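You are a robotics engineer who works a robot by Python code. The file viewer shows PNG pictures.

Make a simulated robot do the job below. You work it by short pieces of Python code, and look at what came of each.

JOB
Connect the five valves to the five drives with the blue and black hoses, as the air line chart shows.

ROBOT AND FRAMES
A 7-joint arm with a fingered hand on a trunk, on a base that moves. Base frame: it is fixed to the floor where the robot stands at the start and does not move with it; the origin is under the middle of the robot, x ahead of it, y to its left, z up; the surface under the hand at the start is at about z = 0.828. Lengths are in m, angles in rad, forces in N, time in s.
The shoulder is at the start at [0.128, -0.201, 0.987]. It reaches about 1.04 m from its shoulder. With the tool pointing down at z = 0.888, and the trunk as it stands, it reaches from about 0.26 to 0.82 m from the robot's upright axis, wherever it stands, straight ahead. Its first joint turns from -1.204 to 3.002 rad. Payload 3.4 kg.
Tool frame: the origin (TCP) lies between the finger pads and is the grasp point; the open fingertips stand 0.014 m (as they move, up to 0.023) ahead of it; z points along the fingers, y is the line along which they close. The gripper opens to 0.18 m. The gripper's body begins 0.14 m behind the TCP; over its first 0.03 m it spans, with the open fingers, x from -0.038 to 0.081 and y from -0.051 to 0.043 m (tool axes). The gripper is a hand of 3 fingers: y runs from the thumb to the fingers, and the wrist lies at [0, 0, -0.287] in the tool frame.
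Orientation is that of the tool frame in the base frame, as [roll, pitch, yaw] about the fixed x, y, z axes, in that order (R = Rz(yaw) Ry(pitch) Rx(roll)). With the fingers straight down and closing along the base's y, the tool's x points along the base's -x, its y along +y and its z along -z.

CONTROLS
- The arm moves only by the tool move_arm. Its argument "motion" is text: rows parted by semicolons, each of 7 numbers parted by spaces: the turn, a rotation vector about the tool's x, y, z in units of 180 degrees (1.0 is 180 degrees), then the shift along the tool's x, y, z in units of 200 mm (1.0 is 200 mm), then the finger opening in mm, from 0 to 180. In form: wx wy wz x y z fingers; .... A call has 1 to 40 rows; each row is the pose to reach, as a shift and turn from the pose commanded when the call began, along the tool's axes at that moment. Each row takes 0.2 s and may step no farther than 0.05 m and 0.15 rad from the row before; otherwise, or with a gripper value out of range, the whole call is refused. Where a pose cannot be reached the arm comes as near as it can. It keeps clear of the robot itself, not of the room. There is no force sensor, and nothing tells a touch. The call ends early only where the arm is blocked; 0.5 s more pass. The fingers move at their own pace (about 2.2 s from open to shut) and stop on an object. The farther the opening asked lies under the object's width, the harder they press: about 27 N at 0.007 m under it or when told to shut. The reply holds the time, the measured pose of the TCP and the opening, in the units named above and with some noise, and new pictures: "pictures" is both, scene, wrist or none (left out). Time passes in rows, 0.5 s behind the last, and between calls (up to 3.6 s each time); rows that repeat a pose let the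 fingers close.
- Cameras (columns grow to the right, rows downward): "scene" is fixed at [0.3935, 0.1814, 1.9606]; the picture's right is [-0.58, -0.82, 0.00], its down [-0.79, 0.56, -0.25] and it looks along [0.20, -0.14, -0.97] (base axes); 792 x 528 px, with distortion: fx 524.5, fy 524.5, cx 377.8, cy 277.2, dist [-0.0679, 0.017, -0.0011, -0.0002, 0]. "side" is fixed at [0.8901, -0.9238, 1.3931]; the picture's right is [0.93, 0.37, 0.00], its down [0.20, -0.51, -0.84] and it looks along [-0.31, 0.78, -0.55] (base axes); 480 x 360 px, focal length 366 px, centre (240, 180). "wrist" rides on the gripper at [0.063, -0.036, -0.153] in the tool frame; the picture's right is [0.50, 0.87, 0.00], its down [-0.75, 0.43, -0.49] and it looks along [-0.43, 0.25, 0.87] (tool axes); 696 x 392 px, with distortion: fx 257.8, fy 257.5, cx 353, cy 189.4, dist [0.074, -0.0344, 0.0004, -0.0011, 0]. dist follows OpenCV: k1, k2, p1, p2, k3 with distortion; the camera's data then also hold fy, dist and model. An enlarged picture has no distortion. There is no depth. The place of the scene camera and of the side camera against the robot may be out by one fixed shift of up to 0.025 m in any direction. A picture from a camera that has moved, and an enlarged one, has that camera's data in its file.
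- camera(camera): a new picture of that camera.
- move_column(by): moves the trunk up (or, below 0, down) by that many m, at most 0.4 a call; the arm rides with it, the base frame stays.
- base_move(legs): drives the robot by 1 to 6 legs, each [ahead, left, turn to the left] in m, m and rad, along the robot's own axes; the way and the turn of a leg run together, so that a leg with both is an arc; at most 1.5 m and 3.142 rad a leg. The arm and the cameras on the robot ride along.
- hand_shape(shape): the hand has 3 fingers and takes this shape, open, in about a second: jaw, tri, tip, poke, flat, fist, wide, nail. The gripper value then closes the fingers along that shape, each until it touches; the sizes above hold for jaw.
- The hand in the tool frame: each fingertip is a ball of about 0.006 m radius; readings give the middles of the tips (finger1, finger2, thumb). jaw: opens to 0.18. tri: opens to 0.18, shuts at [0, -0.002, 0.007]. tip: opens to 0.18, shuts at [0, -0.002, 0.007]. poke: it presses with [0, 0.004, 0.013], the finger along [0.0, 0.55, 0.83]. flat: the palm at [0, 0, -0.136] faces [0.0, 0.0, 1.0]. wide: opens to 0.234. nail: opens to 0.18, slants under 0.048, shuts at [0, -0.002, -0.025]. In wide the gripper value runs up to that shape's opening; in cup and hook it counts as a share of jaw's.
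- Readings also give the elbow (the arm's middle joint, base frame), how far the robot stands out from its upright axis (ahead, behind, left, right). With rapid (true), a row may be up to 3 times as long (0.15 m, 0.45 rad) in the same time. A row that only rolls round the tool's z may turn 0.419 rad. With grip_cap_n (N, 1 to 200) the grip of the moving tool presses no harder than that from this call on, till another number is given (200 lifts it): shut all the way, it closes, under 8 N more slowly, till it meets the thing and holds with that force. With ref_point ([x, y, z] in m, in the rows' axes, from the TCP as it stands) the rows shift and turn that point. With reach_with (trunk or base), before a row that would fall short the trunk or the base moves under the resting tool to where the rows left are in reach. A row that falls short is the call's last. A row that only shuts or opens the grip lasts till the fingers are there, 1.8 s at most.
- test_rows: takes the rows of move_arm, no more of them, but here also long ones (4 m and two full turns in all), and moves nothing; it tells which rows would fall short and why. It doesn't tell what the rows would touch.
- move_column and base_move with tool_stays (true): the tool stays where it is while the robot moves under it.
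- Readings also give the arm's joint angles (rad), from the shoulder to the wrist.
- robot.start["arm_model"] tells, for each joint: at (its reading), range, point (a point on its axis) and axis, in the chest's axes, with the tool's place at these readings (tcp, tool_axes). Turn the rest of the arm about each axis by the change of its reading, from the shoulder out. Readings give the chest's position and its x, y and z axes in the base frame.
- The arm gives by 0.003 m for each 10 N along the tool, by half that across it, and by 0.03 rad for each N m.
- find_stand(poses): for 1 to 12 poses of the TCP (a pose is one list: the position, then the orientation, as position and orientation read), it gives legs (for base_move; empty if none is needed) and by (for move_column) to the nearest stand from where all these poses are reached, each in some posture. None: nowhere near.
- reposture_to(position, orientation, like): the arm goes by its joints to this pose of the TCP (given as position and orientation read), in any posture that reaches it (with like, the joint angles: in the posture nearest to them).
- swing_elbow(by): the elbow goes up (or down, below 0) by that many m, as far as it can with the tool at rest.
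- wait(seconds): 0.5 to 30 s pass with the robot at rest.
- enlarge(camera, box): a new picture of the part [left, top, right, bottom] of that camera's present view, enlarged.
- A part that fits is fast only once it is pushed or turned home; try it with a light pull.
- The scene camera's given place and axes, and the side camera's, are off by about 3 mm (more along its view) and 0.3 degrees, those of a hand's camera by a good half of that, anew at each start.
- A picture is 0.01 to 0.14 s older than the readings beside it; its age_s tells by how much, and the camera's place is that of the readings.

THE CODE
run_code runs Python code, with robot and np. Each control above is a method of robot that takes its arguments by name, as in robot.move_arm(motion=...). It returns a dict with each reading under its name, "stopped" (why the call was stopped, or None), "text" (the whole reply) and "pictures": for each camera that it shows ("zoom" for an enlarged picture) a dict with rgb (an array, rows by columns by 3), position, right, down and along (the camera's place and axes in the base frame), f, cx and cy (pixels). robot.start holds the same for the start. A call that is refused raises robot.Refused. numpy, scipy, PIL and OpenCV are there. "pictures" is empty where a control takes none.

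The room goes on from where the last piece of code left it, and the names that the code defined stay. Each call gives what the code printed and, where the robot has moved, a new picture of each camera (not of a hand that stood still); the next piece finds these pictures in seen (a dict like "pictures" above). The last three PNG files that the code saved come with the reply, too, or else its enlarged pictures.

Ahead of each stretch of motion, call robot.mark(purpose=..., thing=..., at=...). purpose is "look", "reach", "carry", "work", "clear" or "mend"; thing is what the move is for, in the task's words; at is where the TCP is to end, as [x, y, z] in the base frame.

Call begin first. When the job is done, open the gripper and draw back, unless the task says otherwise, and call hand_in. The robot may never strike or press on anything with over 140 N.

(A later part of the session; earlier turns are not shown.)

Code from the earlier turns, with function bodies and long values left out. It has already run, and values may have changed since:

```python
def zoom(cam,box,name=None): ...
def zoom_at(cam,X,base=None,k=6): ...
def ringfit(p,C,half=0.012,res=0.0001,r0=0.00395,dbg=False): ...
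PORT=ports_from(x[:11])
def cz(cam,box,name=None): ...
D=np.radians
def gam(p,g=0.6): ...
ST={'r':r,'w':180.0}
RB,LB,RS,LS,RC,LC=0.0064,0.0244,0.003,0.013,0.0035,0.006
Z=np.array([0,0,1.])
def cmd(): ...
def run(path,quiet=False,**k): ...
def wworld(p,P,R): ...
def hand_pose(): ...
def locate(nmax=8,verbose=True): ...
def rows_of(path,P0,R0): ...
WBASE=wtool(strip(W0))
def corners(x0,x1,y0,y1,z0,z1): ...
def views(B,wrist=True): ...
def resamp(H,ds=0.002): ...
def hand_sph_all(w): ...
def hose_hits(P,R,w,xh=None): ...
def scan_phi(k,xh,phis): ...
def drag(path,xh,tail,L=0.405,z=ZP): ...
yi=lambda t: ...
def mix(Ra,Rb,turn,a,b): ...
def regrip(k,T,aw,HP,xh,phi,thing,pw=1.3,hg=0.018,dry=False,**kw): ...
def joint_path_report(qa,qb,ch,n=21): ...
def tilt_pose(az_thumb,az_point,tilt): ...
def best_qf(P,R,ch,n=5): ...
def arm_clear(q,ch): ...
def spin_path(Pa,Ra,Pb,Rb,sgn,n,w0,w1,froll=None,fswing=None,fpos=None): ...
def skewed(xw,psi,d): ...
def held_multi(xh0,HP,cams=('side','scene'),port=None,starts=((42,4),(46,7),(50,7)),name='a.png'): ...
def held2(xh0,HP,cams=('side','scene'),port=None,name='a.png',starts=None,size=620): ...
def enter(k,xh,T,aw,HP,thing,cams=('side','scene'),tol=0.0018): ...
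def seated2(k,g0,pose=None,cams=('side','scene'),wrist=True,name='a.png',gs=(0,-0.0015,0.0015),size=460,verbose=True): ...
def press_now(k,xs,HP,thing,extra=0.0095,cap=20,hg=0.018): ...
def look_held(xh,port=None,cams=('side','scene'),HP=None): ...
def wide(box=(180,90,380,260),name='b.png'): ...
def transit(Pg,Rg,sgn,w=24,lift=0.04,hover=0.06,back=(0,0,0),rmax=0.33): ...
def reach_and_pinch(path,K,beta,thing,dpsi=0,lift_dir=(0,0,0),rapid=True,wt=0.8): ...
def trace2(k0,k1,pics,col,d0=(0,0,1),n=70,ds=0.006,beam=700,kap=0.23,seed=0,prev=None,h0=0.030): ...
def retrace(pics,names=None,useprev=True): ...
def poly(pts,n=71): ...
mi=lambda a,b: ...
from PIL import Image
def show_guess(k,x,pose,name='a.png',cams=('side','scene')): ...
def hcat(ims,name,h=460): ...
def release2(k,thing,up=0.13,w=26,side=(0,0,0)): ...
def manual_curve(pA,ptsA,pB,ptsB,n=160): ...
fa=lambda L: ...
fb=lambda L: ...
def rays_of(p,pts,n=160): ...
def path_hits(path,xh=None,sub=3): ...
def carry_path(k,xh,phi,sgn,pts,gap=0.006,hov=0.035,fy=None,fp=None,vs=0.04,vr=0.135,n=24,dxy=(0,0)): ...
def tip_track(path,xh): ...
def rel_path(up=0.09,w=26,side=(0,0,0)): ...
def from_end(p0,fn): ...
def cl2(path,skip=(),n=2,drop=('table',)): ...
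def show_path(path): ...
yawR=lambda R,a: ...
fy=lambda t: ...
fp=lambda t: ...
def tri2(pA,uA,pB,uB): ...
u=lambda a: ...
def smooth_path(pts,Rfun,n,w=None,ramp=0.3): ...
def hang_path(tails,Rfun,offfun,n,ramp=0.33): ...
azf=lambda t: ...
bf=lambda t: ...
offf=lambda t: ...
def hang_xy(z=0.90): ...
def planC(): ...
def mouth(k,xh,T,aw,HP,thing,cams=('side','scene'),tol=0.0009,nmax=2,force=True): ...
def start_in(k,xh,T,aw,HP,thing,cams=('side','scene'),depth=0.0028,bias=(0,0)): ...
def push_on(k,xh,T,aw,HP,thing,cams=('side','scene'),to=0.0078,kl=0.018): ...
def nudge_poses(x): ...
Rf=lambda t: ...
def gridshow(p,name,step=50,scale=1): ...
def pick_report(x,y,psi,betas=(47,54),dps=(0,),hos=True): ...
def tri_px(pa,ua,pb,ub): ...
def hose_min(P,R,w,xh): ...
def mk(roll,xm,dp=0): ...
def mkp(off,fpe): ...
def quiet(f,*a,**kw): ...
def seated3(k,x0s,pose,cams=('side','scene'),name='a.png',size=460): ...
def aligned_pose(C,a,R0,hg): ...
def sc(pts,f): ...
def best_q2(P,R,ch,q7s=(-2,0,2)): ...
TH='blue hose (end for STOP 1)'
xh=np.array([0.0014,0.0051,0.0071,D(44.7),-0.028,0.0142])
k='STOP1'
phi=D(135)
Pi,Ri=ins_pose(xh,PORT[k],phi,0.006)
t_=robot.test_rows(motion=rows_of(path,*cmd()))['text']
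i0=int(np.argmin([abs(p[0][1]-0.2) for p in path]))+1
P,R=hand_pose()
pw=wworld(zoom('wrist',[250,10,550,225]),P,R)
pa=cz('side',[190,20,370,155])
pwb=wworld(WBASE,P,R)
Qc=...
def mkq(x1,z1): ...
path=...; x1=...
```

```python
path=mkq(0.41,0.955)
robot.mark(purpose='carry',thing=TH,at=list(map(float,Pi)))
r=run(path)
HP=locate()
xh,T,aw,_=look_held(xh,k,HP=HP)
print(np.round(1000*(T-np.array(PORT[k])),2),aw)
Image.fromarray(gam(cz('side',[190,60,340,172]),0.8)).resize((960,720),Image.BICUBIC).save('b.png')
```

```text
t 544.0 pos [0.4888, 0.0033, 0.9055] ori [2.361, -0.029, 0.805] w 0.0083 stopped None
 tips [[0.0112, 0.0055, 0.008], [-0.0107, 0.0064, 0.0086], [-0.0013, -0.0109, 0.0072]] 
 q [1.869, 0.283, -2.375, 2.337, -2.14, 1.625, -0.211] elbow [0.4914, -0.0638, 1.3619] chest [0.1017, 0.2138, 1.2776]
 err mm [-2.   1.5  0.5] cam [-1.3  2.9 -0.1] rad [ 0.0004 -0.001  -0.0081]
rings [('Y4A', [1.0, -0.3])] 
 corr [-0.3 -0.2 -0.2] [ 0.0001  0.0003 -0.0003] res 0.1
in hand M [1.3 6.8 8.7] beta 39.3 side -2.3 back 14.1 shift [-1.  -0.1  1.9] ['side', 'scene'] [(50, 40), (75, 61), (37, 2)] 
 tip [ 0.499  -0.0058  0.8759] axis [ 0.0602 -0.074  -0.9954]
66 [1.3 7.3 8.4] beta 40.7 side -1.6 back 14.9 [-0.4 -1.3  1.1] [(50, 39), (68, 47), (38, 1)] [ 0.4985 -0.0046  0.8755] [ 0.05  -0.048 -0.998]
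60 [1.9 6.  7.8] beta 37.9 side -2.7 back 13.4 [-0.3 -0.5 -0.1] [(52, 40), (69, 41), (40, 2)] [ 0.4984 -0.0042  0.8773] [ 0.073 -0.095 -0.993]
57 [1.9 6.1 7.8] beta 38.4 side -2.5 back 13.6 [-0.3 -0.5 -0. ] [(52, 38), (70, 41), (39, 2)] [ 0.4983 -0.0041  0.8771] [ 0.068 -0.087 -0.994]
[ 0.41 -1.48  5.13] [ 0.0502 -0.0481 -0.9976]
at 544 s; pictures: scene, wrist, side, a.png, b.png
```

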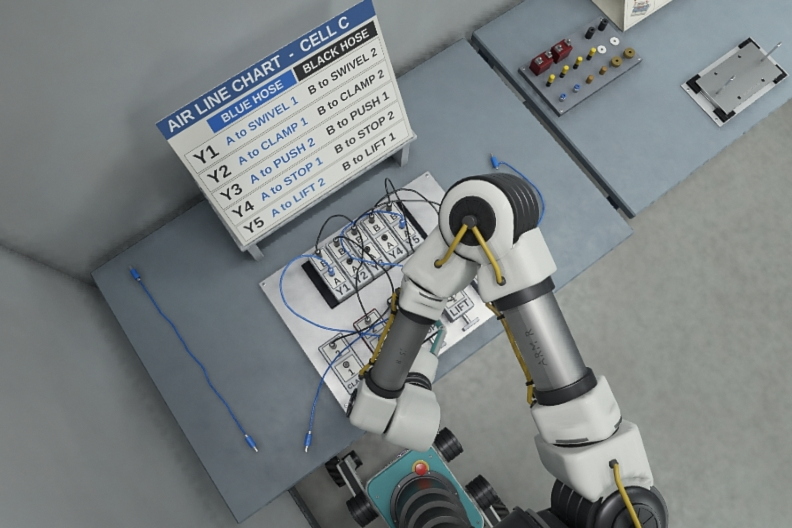

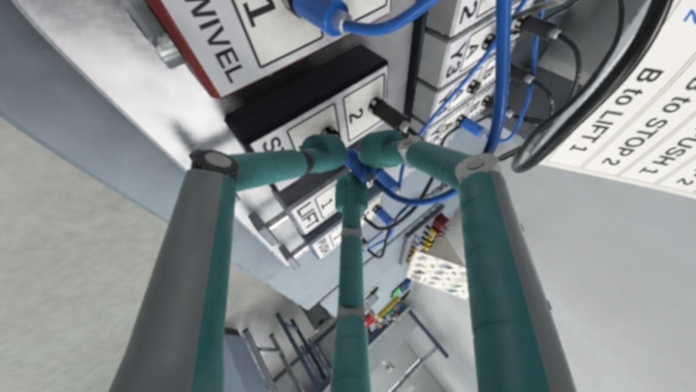

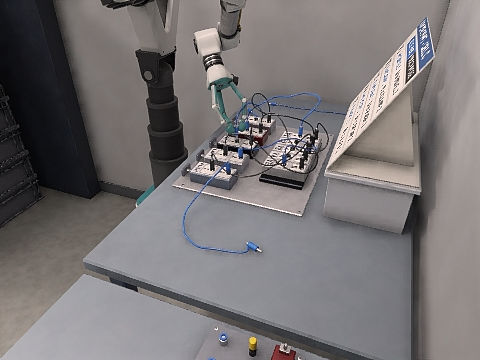

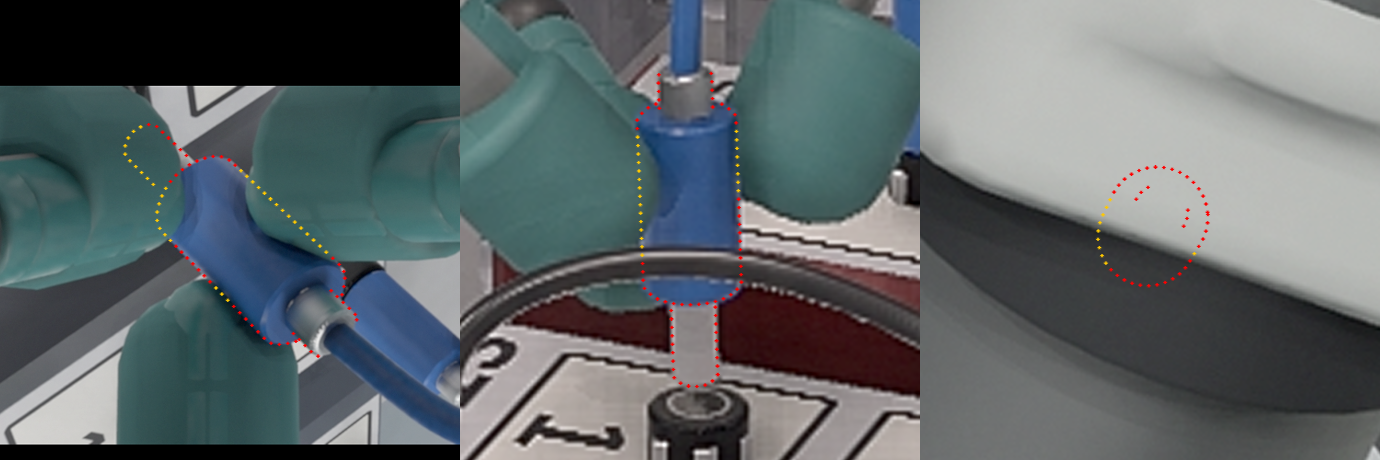

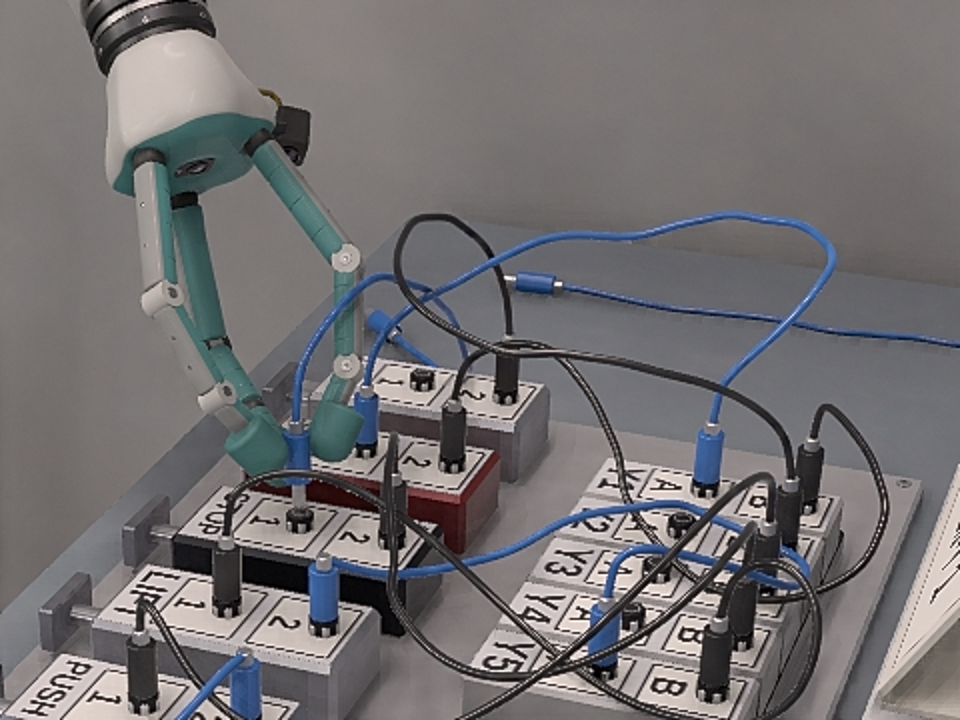

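```python
for x0 in ([0.0013,0.007,0.0084,D(40),-0.03,0.0145],[0.0015,0.0065,0.008,D(39),-0.04,0.014]):
    xh,T,aw,_=held2(np.array(x0),HP,cams=('side',),starts=12,size=560)
    print(np.round(1000*(T-np.array(PORT[k])),2),aw)
P,R=HP; p=wworld(zoom_at('wrist',PORT[k],wworld(WBASE,P,R)),P,R); X,s_=ringfit(p,PORT[k],half=0.013,res=0.00012); print(np.round((X-PORT[k])*1000,1),s_)
for kk in ('SWIVEL1','STOP2'):
    quiet(seated2,kk,0.0,pose=HP,cams=(),name=None,gs=(0,))
```

```text
90 [1.1 7.6 8.7] beta 40.0 side -1.9 back 15.2 [-0.6 -0.4  1. ] [(49, 38), (75, 60)] [ 0.499  -0.0056  0.8756] [ 0.056 -0.06  -0.997]
86 [1.1 7.6 8.7] beta 40.0 side -2.0 back 15.1 [-0.6 -0.5  1. ] [(50, 36), (75, 59)] [ 0.4989 -0.0056  0.8757] [ 0.055 -0.061 -0.997]
86 [1.1 7.7 8.7] beta 40.3 side -1.8 back 15.2 [-0.7 -0.4  1. ] [(50, 36), (75, 59)] [ 0.4989 -0.0055  0.8756] [ 0.053 -0.055 -0.997]
[ 0.88 -2.52  5.22] [ 0.0558 -0.0599 -0.9966]
87 [1.1 7.6 8.5] beta 40.1 side -2.0 back 15.2 [-0.6 -0.5  1.1] [(51, 39), (75, 57)] [ 0.4989 -0.0055  0.8757] [ 0.054 -0.06  -0.997]
82 [1.1 7.6 8.5] beta 40.4 side -1.8 back 15.2 [-0.7 -0.5  1.1] [(51, 37), (75, 55)] [ 0.4989 -0.0054  0.8757] [ 0.053 -0.054 -0.997]
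70 [1.8 6.3 7.9] beta 38.2 side -2.6 back 13.7 [-0.4 -0.1 -0.1] [(52, 40), (70, 42)] [ 0.4986 -0.0045  0.8773] [ 0.071 -0.091 -0.993]
[ 0.8  -2.42  5.26] [ 0.0542 -0.0599 -0.9967]
[1.3 7.3 0. ] 0.27284708619117737
at 544 s; pictures: a.png
```

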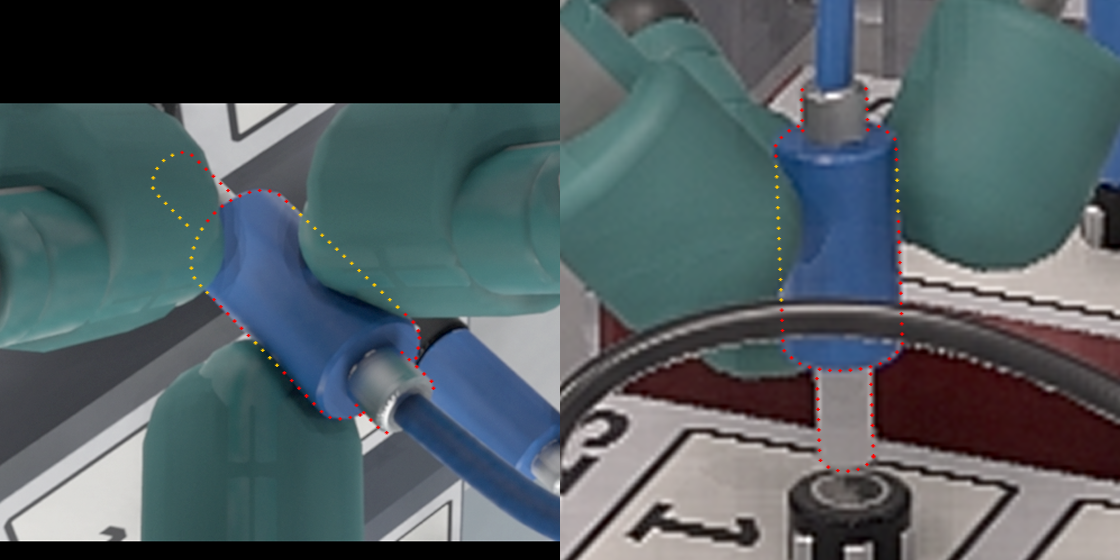

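```python
Tm=np.array(PORT[k])+np.array([0.0007,-0.0021,0.0055])
xh,T,aw,HP=mouth(k,xh,Tm,aw,HP,TH,cams=('side',),nmax=1)
```

```text
t 545.6 pos [0.4906, 0.0037, 0.9015] ori [2.44, -0.036, 0.805] w 0.0095 stopped None
 tips [[0.0112, 0.0055, 0.008], [-0.0103, 0.0061, 0.0067], [-0.0013, -0.0109, 0.0072]] 
 q [1.873, 0.394, -2.335, 2.342, -2.154, 1.578, -0.312] elbow [0.4776, -0.1098, 1.3604] chest [0.1016, 0.2135, 1.2777]
 err mm [-1.1  1.6 -0.2] cam [ 0.5  3.1 -0.3] rad [-0.0001 -0.0028 -0.0057]
rings [('Y4A', [-1.4, 1.9])] 
 corr [-0.1 -0.6  0.6] [-0.0003 -0.0006 -0.0006] res 0.1
80 [1.3 7.5 8.5] beta 41.3 side -3.0 back 15.6 [-0.7 -0.2  0.5] [(47, 36), (72, 53)] [ 0.4992 -0.0033  0.8717] [-0.024  0.001 -1.   ]
78 [1.3 7.5 8.5] beta 41.0 side -3.1 back 15.5 [-0.7 -0.2  0.4] [(47, 36), (71, 51)] [ 0.4993 -0.0034  0.8717] [-0.022 -0.003 -1.   ]
75 [1.3 7.5 8.6] beta 41.4 side -2.8 back 15.6 [-0.7 -0.2  0.5] [(47, 34), (71, 51)] [ 0.4993 -0.0033  0.8717] [-0.023  0.004 -1.   ]
at mouth [ 1.13 -0.25  1.26] [-0.024  0.001 -1.   ]
at 546 s; pictures: scene, wrist, side, a.png
```

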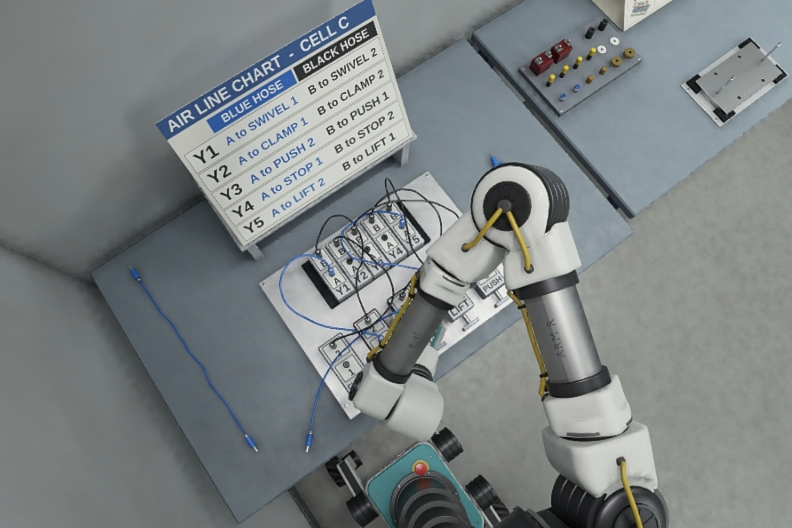

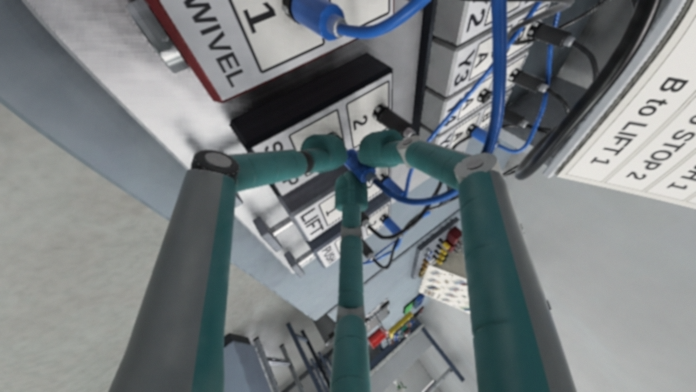

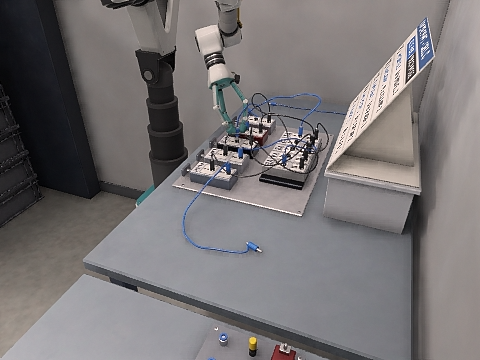

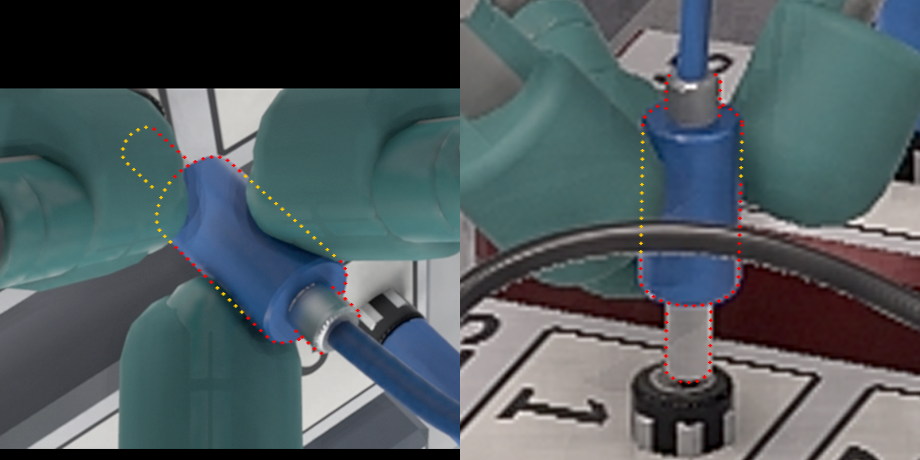

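```python
xh,T,aw,HP=start_in(k,xh,T+np.array([-0.00015,0.0001,0]),aw,HP,TH,cams=('side',),depth=0.0033)
```

```text
t 547.3 pos [0.49, 0.0034, 0.8969] ori [2.438, -0.038, 0.806] w 0.0095 stopped None
 tips [[0.0096, 0.0056, 0.0065], [-0.0103, 0.0061, 0.0067], [-0.0013, -0.0109, 0.0072]] 
 q [1.862, 0.391, -2.34, 2.339, -2.164, 1.58, -0.305] elbow [0.48, -0.1042, 1.3549] chest [0.1015, 0.2135, 1.2777]
 err mm [-0.7  1.1 -0.2] cam [0.3 2.1 0.8] rad [-0.     -0.0056 -0.0047]
rings [('Y4A', [-0.3, 0.8])] 
 corr [-0.2 -0.3  0.2] [-0.0001 -0.0002 -0.0004] res 0.1
74 [1.1 7.3 8.3] beta 42.6 side -2.2 back 14.9 [-0.2 -0.1  0.4] [(42, 38), (51, 40)] [ 0.4982 -0.0027  0.868 ] [-0.029  0.027 -0.999]
68 [1.1 7.3 8.4] beta 42.6 side -2.2 back 15.0 [-0.2 -0.1  0.4] [(42, 36), (51, 38)] [ 0.4982 -0.0027  0.868 ] [-0.029  0.027 -0.999]
64 [1.1 7.3 8.4] beta 42.8 side -2.1 back 15.0 [-0.3 -0.1  0.4] [(42, 38), (52, 33)] [ 0.4982 -0.0027  0.868 ] [-0.03   0.03  -0.999]
started [ 0.12  0.39 -2.38] [-0.029  0.027 -0.999]
at 547 s; pictures: scene, wrist, side, a.png
```

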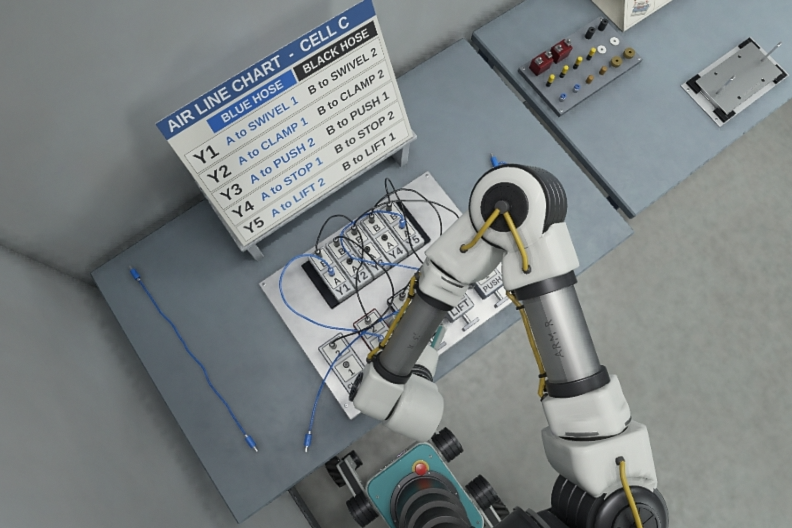

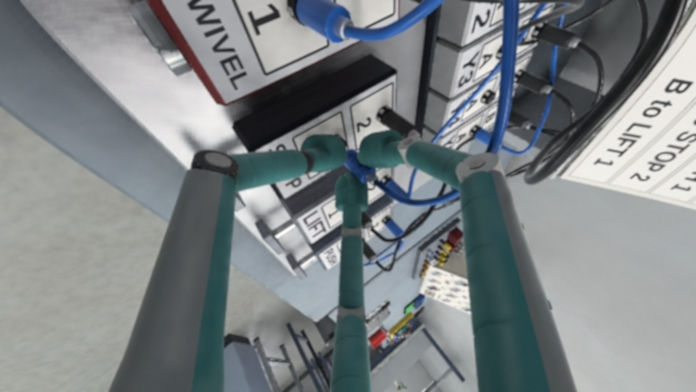

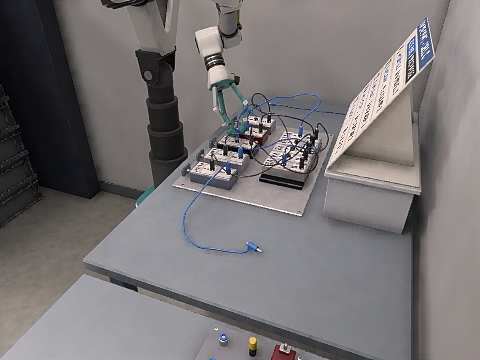

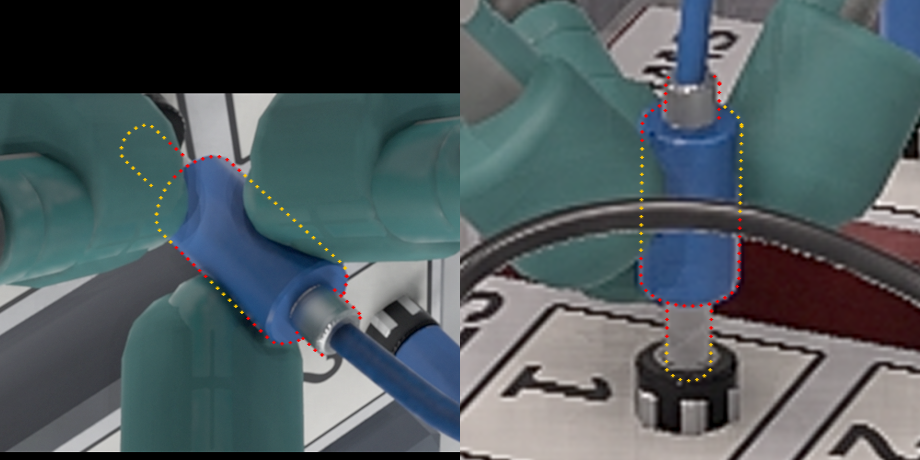

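```python
xh,T,aw,HP=push_on(k,xh,T,aw,HP,TH,cams=('side',),to=0.0068,kl=0.010)
```

```text
t 548.5 pos [0.4906, 0.0043, 0.894] ori [2.437, -0.039, 0.804] w 0.0096 stopped None
 tips [[0.0098, 0.0065, 0.0082], [-0.0103, 0.0076, 0.0081], [-0.0013, -0.0109, 0.0072]] 
 q [1.852, 0.386, -2.342, 2.335, -2.173, 1.581, -0.3] elbow [0.4795, -0.1041, 1.3498] chest [0.1019, 0.2131, 1.2795]
 err mm [0.1 1.8 1.3] cam [-1.1  2.5  1.4] rad [ 0.     -0.007  -0.0068]
rings [('Y4A', [-0.6, 1.3])] 
 corr [-0.2 -0.5  0.3] [-0.0001 -0.0003 -0.0006] res 0.1
77 [1.1 8.3 8.5] beta 43.4 side -1.1 back 14.2 [-0.5 -0.2  0.4] [(45, 38), (50, 43)] [ 0.4982 -0.0023  0.8661] [-0.024  0.051 -0.998]
62 [1.6 6.9 8.3] beta 40.9 side -2.3 back 14.9 [-0.4  0.  -0.2] [(47, 29), (46, 40)] [ 0.4981 -0.0021  0.8649] [-0.007  0.006 -1.   ]
62 [1.5 7.1 8.3] beta 39.2 side -3.1 back 14.9 [-0.3 -0.  -0.3] [(44, 26), (45, 42)] [ 0.4985 -0.0032  0.8651] [ 0.005 -0.026 -1.   ]
after push [ 0.09  0.8  -4.3 ] [-0.024  0.051 -0.998]
at 548 s; pictures: scene, wrist, side, b.png
```

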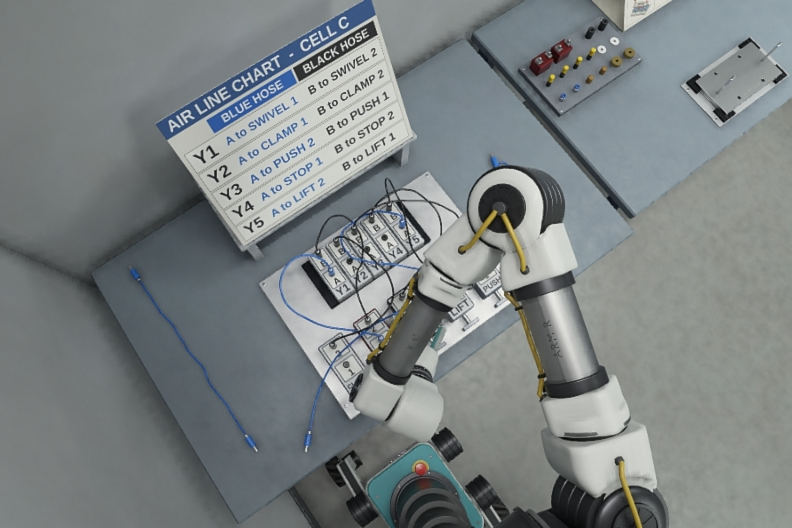

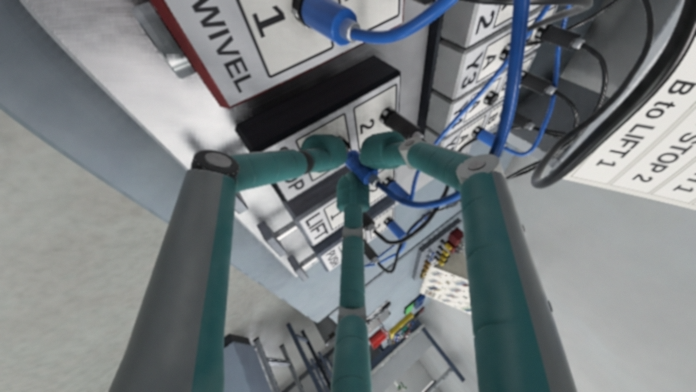

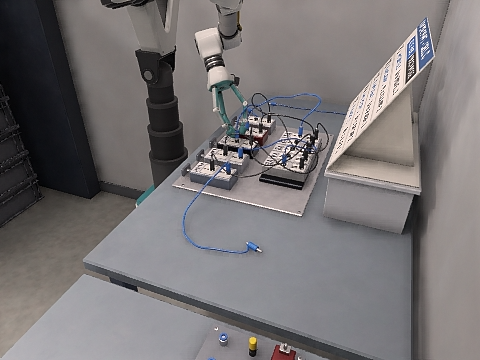

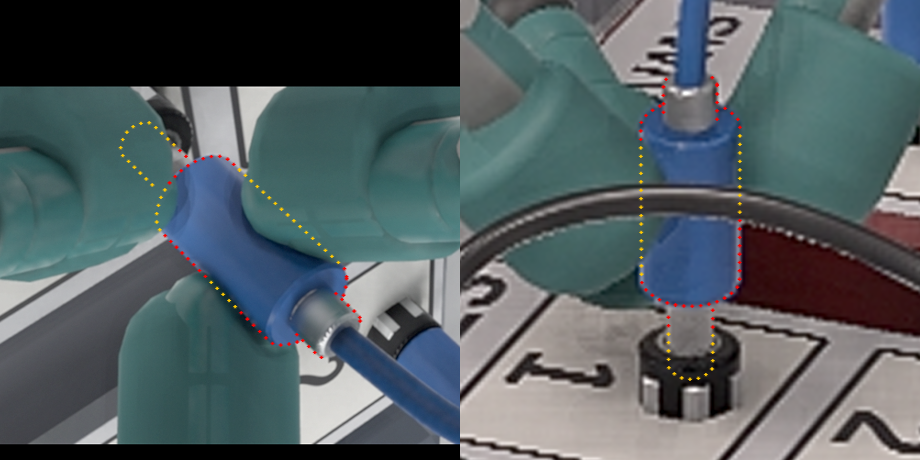

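```python
def repinch(k,T,HP,thing,Mt=(0.0009,0.0046,0.0064),back=0.0165,wo=18):
    Pc,Rc=cmd(); off=ST['free_off'][0]
    G=PORT[k]+Z*(LS+T[2]-PORT[k][2]+back); Pn=G-HP[1]@np.array(Mt)-off
    print('shift',np.round(1000*(Pn-Pc),1),'actual',np.round(1000*(Pn+off-HP[0]),1))
    robot.mark(purpose='work',thing=thing,at=list(map(float,Pn)))
    run([(Pc+Z*0.001,Rc,wo),(Pn,Rc,wo),(Pn,Rc,12),(Pn,Rc,8)],grip_cap_n=5)
    HP=locate()
    return held2(np.array([*Mt,np.arccos(-HP[1][2,2]),0,back]),HP,cams=('side',),starts=12,size=460,port=k)
xh,T,aw,HP=repinch(k,T,HP,TH)
print(np.round(1000*(T-np.array(PORT[k])),2),aw)
```

```text
shift [ 1.9 -2.2  4.2] actual [ 2.2 -2.5  2.9]
t 550.0 pos [0.4903, 0.0004, 0.8974] ori [2.438, -0.038, 0.804] w 0.013 stopped None
 tips [[0.0108, 0.0029, 0.0071], [-0.0107, 0.0029, 0.0061], [0.0003, -0.0079, 0.0051]] 
 q [1.864, 0.398, -2.344, 2.34, -2.169, 1.576, -0.309] elbow [0.4777, -0.1071, 1.3555] chest [0.1024, 0.2129, 1.2794]
 err mm [-2.   0.   0.5] cam [-0.4  1.4 -0.4] rad [-0.     -0.0056 -0.0067]
rings [('Y4A', [-0.2, -0.3])] 
 corr [0.2 0.3 0. ] [ 0.     -0.      0.0004] res 0.0
64 [1.1 5.9 6.6] beta 41.7 side 0.2 back 16.0 [-0.6 -0.2  0.1] [(32, 26), (54, 43)] [ 0.4984 -0.0029  0.8668] [ 0.012  0.047 -0.999]
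55 [1.4 5.3 6.6] beta 41.1 side 0.1 back 16.4 [-0.6 -0.1 -0.3] [(33, 20), (53, 42)] [ 0.4983 -0.0025  0.8662] [ 0.018  0.038 -0.999]
53 [1.5 5.  6.5] beta 40.2 side -0.3 back 16.7 [-0.4  0.  -0.6] [(32, 17), (51, 43)] [ 0.4984 -0.0026  0.8659] [ 0.024  0.023 -0.999]
[ 0.32  0.2  -3.59] [ 0.0119  0.0473 -0.9988]
at 550 s; pictures: scene, wrist, side, a.png
```

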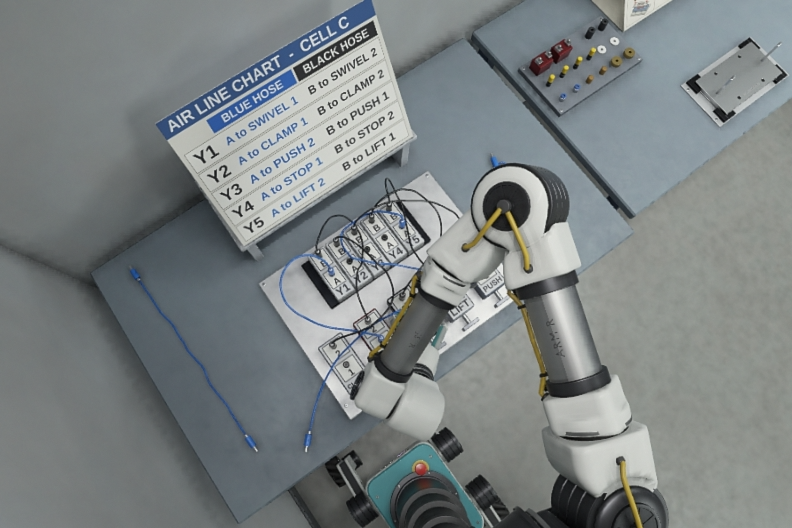

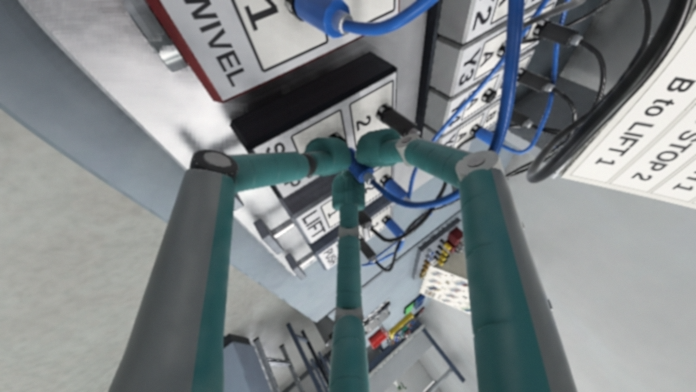

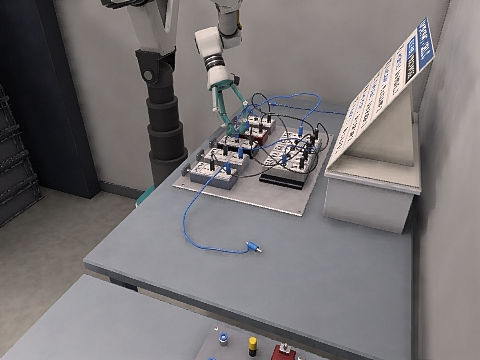

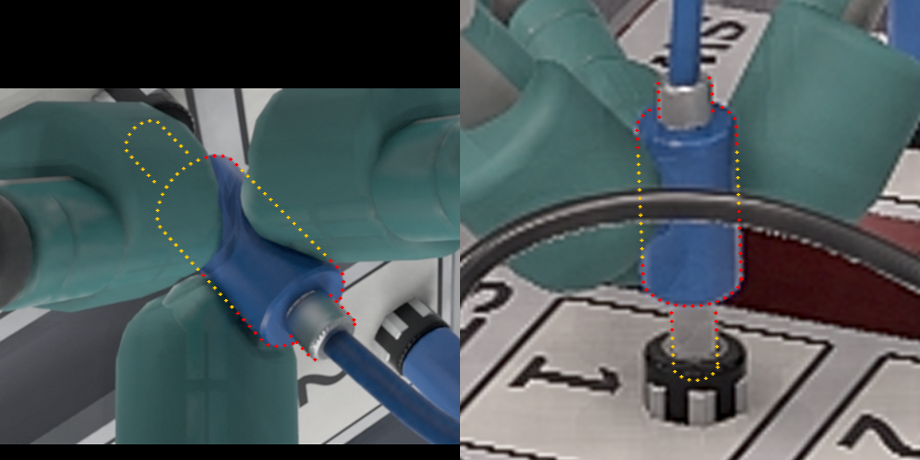

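```python
xh,T,aw,HP=push_on(k,xh,T,aw,HP,TH,cams=('side',),to=0.0095,kl=0.015)
```

```text
t 550.9 pos [0.4916, 0.0022, 0.8935] ori [2.437, -0.039, 0.804] w 0.0131 stopped None
 tips [[0.0099, 0.0049, 0.0073], [-0.0103, 0.0047, 0.0065], [-0.0005, -0.0071, 0.0043]] 
 q [1.85, 0.391, -2.347, 2.33, -2.178, 1.578, -0.305] elbow [0.4793, -0.1043, 1.3496] chest [0.1018, 0.2131, 1.2795]
 err mm [-0.9  1.1  2.5] cam [-1.2  2.2  0.7] rad [ 0.     -0.007  -0.0068]
rings [('Y4A', [0.8, -0.1])] 
 corr [-0.3 -0.2 -0.2] [ 0.      0.0002 -0.0003] res 0.1
50 [1.1 6.7 6.7] beta 41.5 side -1.3 back 15.4 [-0.2 -0.   0.2] [(32, 28), (44, 28)] [ 0.4985 -0.0027  0.8634] [-0.003  0.026 -1.   ]
47 [1.2 6.8 6.7] beta 40.3 side -1.4 back 15.4 [-0.3 -0.1  0.1] [(31, 25), (42, 28)] [ 0.499  -0.0032  0.8634] [ 0.011  0.01  -1.   ]
46 [1.1 6.7 6.7] beta 41.5 side -1.4 back 15.4 [-0.3 -0.1  0.2] [(32, 28), (44, 25)] [ 0.4985 -0.0028  0.8634] [-0.004  0.023 -1.   ]
after push [ 0.47  0.36 -7.05] [-0.003  0.026 -1.   ]
at 551 s; pictures: scene, wrist, side, b.png
```

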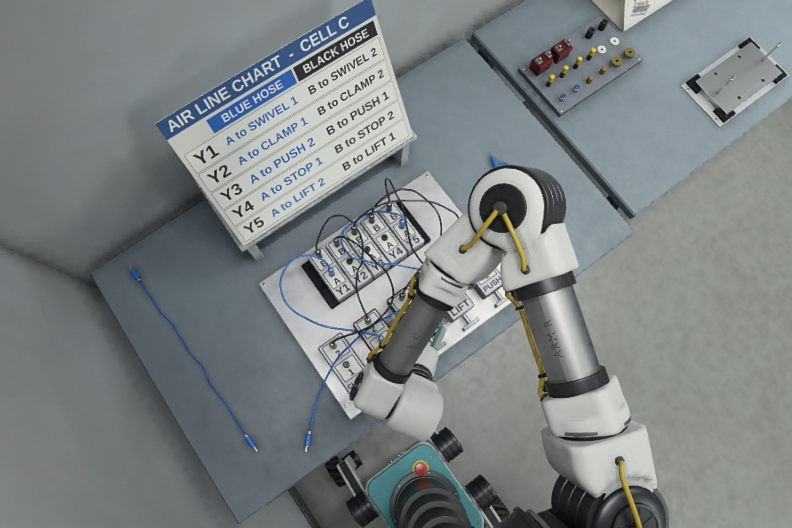

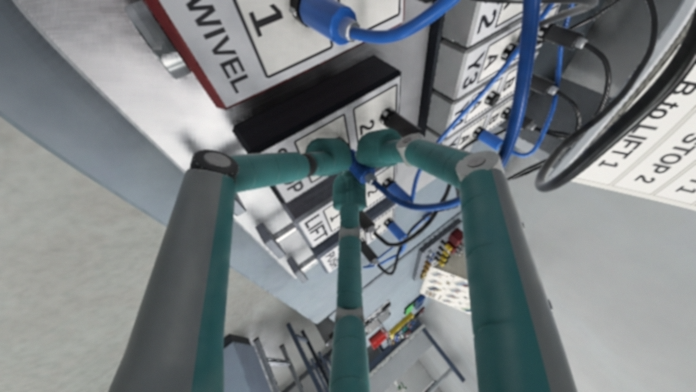

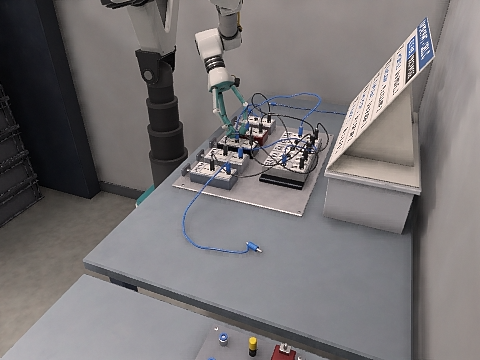

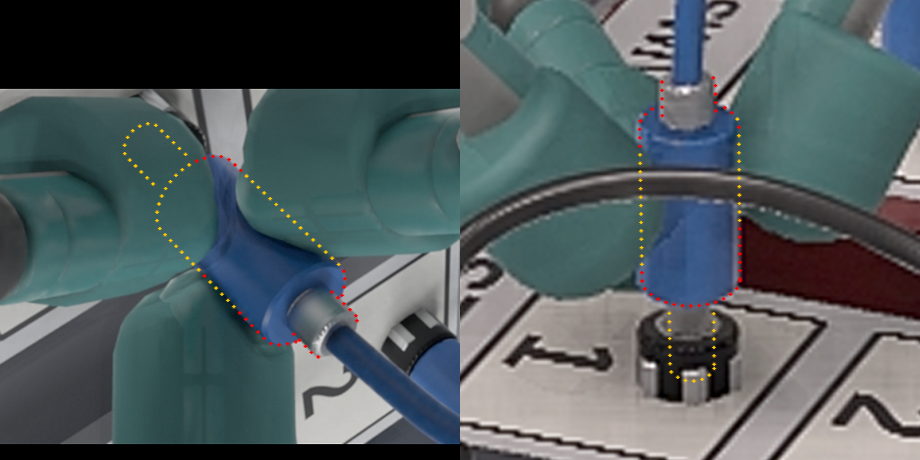

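```python
for ph in (175,190): 
    print(ph); out=regrip(k,T,aw,HP,xh,D(ph),TH,hg=0.018,dry=True)
```

```text
175
w 23 plug clear [2.  2.3 2.6 3.  3.5 3.9 4.4 4.8 5.1]
clear mm: [('STOP', np.float64(8.0), 0), ('STOP2', np.float64(21.1), 4), ('SWIVEL', np.float64(27.2), 0), ('LIFT1', np.float64(38.2), 6), ('board', np.float64(42.0), 0)]
9 rows: every row is in reach

[{}, {'k5': (0, 'f1p')}, {'k5': (-3, 'f1m')}, {'k5': (-8, 'f1m')}, {'k5': (-5, 'f1p')}]
190
w 23 plug clear [2.  2.3 2.6 2.9 3.3 3.7 4.1 4.5 4.9 5.1]
clear mm: [('STOP', np.float64(8.0), 0), ('STOP2', np.float64(22.5), 2), ('SWIVEL', np.float64(27.2), 0), ('LIFT1', np.float64(39.0), 5), ('SWIVEL1', np.float64(39.8), 9)]
10 rows: every row is in reach

[{}, {'k5': (1, 'f1p')}, {'k5': (-1, 'f1p')}, {'k5': (-5, 'f1p')}, {'k5': (-7, 'f1p')}]
at 551 s; pictures: scene, wrist, side
```

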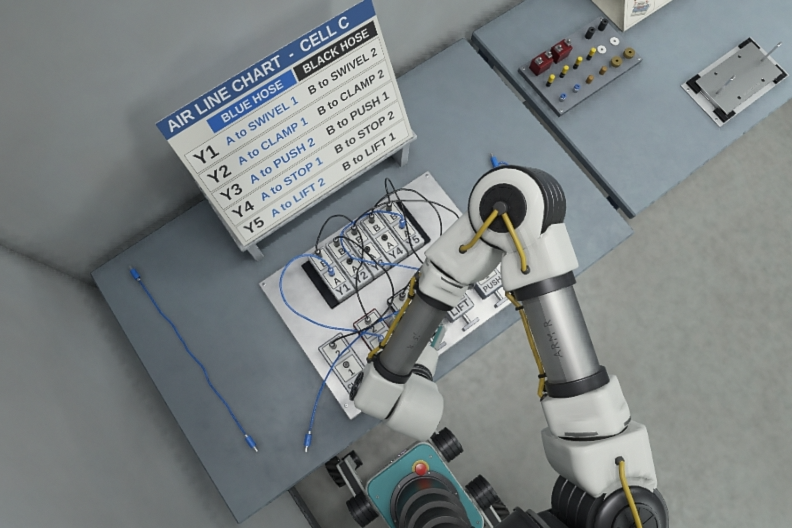

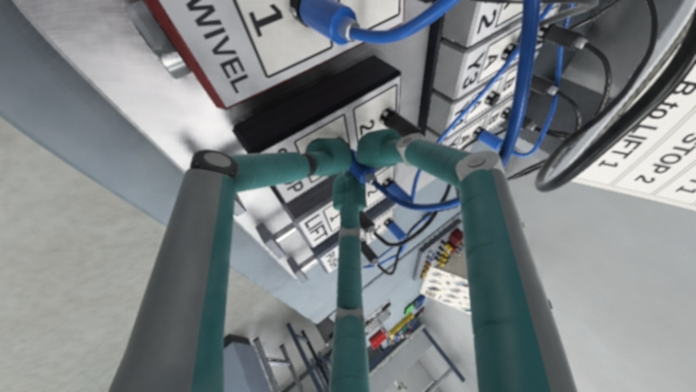

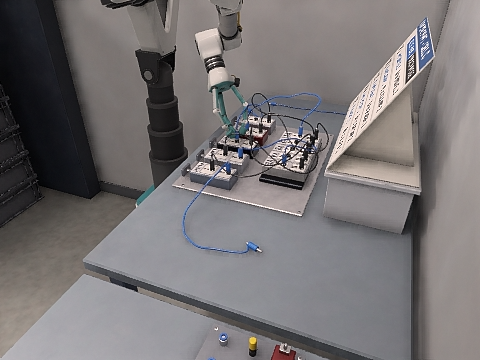

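```python
HP2,xs=regrip(k,T,aw,HP,xh,D(188),TH,hg=0.018)
print(xs)
```

```text
w 23 plug clear [2.  2.3 2.6 2.9 3.3 3.7 4.1 4.5 4.9 5.1]
clear mm: [('STOP', np.float64(8.0), 0), ('STOP2', np.float64(22.4), 2), ('SWIVEL', np.float64(27.2), 0), ('LIFT1', np.float64(39.1), 5), ('SWIVEL1', np.float64(40.7), 9)]
10 rows: every row is in reach

[{}, {'k5': (1, 'f1p')}, {'k5': (-2, 'f1p')}, {'k5': (-5, 'f1p')}, {'k5': (-8, 'f1p')}]
t 553.4 pos [0.499, -0.004, 0.9011] ori [-3.14, -0.004, 1.716] w 0.0228 stopped None
 tips [[0.0159, 0.0092, 0.0078], [-0.016, 0.0088, 0.0066], [-0.0003, -0.018, 0.0076]] 
 q [1.888, 1.018, -2.162, 2.046, -1.588, 1.201, -2.29] elbow [0.3465, -0.293, 1.3202] chest [0.1026, 0.2119, 1.2717]
 err mm [ 0.9 -0.9 -0.1] cam [ 1.2 -0.5 -0.1] rad [0.0037 0.0021 0.0056]
rings [] 
 corr [0. 0. 0.] [0. 0. 0.] res None
off target [ 1.0744 -0.2889 -0.2218]
STOP1 gap mm 5.9 tilt [-0.045  0.035] off [-0.1  0. ] ['side'] [(41, 31), (58, 50)] others [(76, np.float64(5.9)), (76, np.float64(5.9)), (76, np.float64(5.9)), (75, np.float64(5.9))]
[ 0.0059 -0.0453  0.0352 -0.0001  0.    ]
at 553 s; pictures: scene, wrist, side, a.png
```

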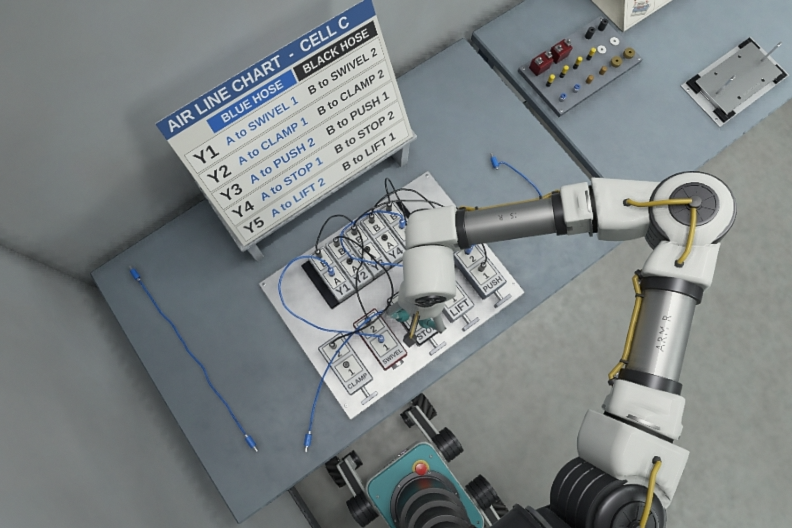

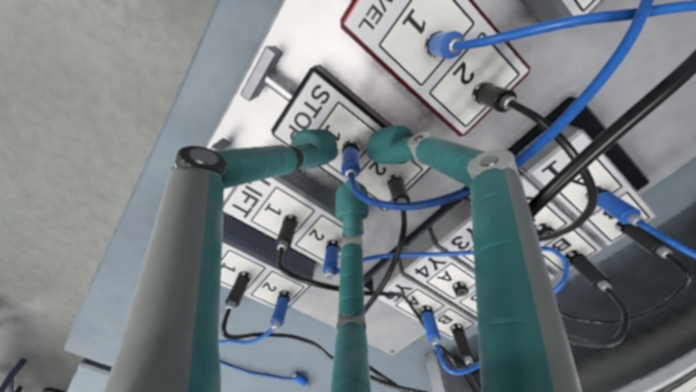

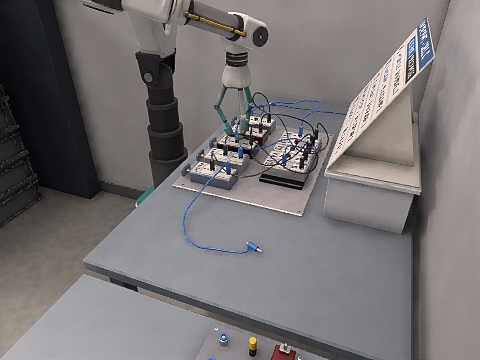

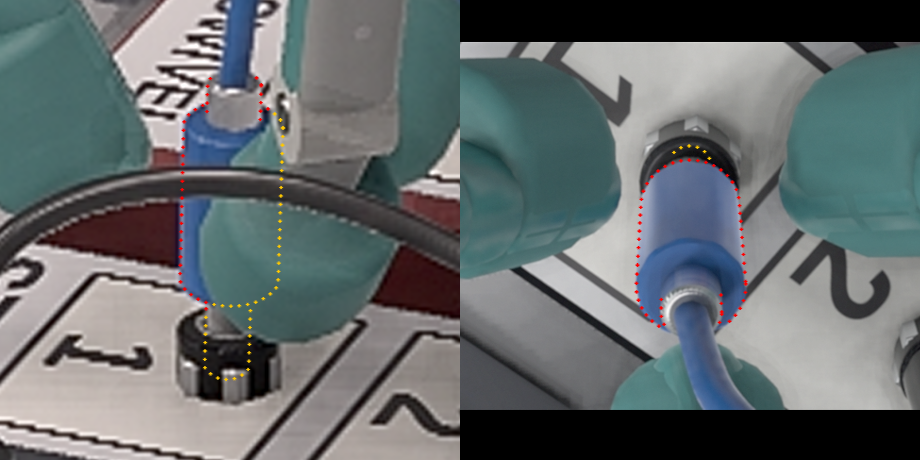

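```python
HP=press_now(k,xs,HP2,TH,hg=0.018)
x_,_=seated2(k,0.001,pose=HP,gs=(0,0.002))
```

```text
t 555.3 pos [0.4958, -0.0011, 0.8916] ori [-3.139, 0.002, 1.715] w 0.0143 stopped None
 tips [[0.0078, 0.0034, 0.0049], [-0.0106, 0.0018, 0.0046], [-0.0003, -0.0062, 0.0038]] 
 q [1.866, 1.009, -2.164, 2.04, -1.607, 1.189, -2.279] elbow [0.3491, -0.2918, 1.3146] chest [0.1011, 0.2121, 1.2721]
 err mm [-1.3  2.1  6.1] cam [-0.4  1.1  5. ] rad [-0.0024  0.0023 -0.001 ]
rings [] 
 corr [0. 0. 0.] [0. 0. 0.] res None
arm gave mm [-1.0241  1.4179  5.5514] went down 9.879299384940143
STOP1 gap mm -0.2 tilt [-0.068 -0.041] off [0.  0.3] ['side'] [(3, 3), (26, 25)] others [(28, np.float64(-0.2)), (20, np.float64(3.1)), (20, np.float64(2.8)), (18, np.float64(1.8))]
at 555 s; pictures: scene, wrist, side, a.png
```

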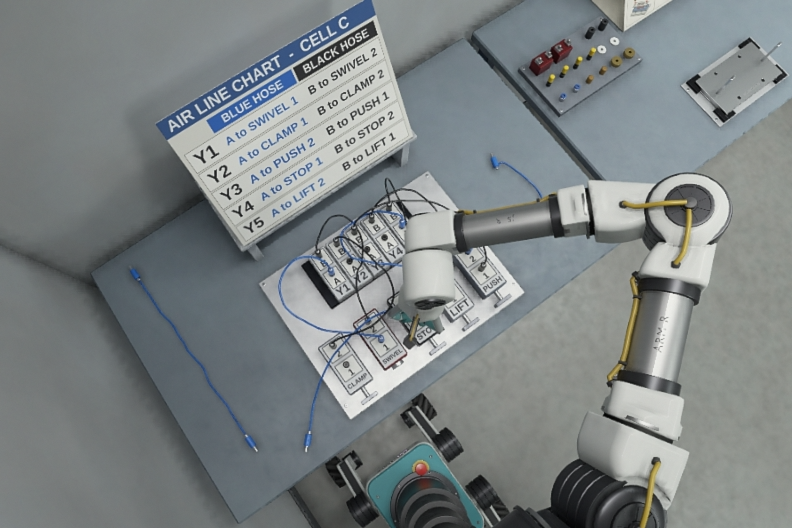

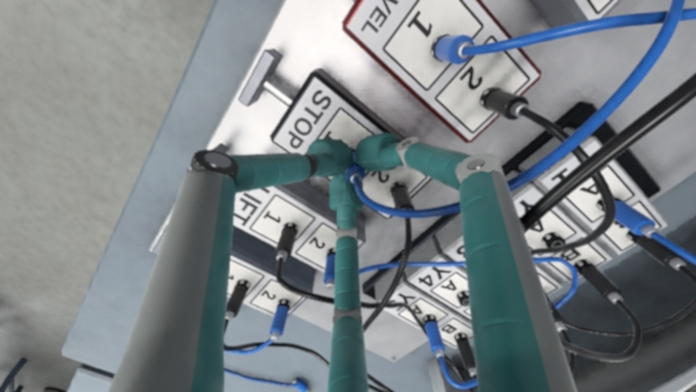

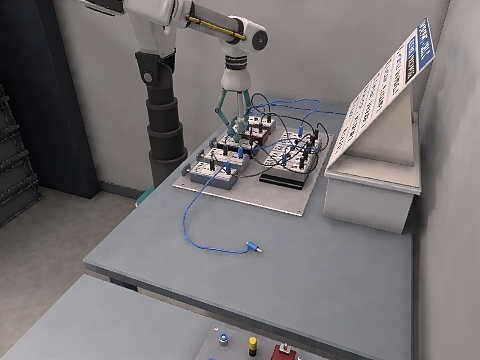

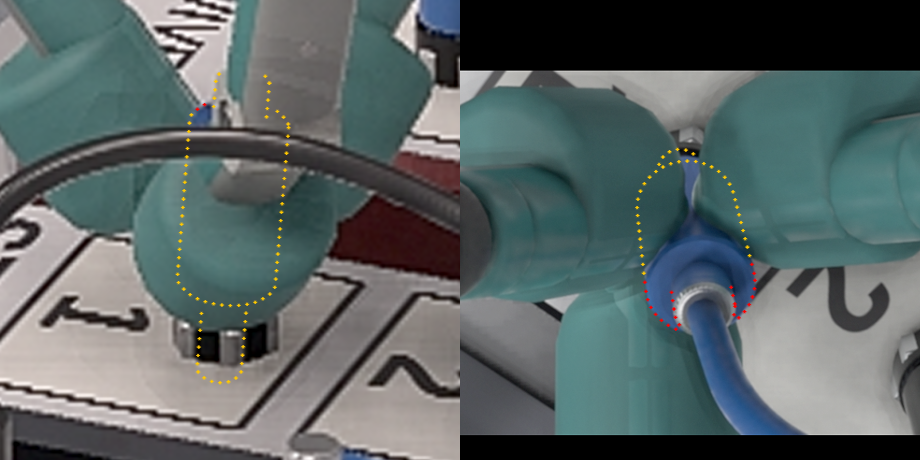

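```python
p0=rel_path(0.15,30,(-0.035,0.0,0))
robot.mark(purpose='clear',thing=TH,at=list(map(float,p0[-1][0])))
r=run(p0,grip_cap_n=5)
x_,_=seated2('STOP1',0.0,pose=locate(),name='c.png',gs=(0,0.001))
pics=views(corners(0.42,0.76,-0.1,0.33,0.84,1.03),wrist=False)
gridshow(pics[0],'a.png',scale=1.6); gridshow(pics[1],'b.png',scale=2.2)
```

```text
t 557.1 pos [0.4597, -0.0036, 1.0409] ori [-3.139, 0.002, 1.715] w 0.0311 stopped None
 tips [[0.0189, 0.0113, 0.0072], [-0.019, 0.0103, 0.0071], [-0.0005, -0.0221, 0.0073]] 
 q [2.162, 1.112, -2.051, 2.18, -1.356, 1.471, -2.279] elbow [0.3006, -0.3105, 1.3596] chest [0.1019, 0.2107, 1.2688]
 err mm [-2.4 -0.4 -0.2] cam [-0.3  0.7 -0.2] rad [-0.0024  0.0023 -0.001 ]
rings [('Y4A', [-1.4, -0.5])] 
 corr [0.7 0.4 0.4] [ 0.0003 -0.0011  0.0007] res 0.2
STOP1 gap mm 0.1 tilt [-0.043 -0.001] off [0.2 0.3] ['side', 'scene'] [(54, 41), (1, 1), (13, 10)] others [(47, np.float64(0.1)), (46, np.float64(0.2)), (43, np.float64(0.2)), (42, np.float64(0.1))]
at 557 s; pictures: scene, wrist, side, c.png, a.png, b.png
```

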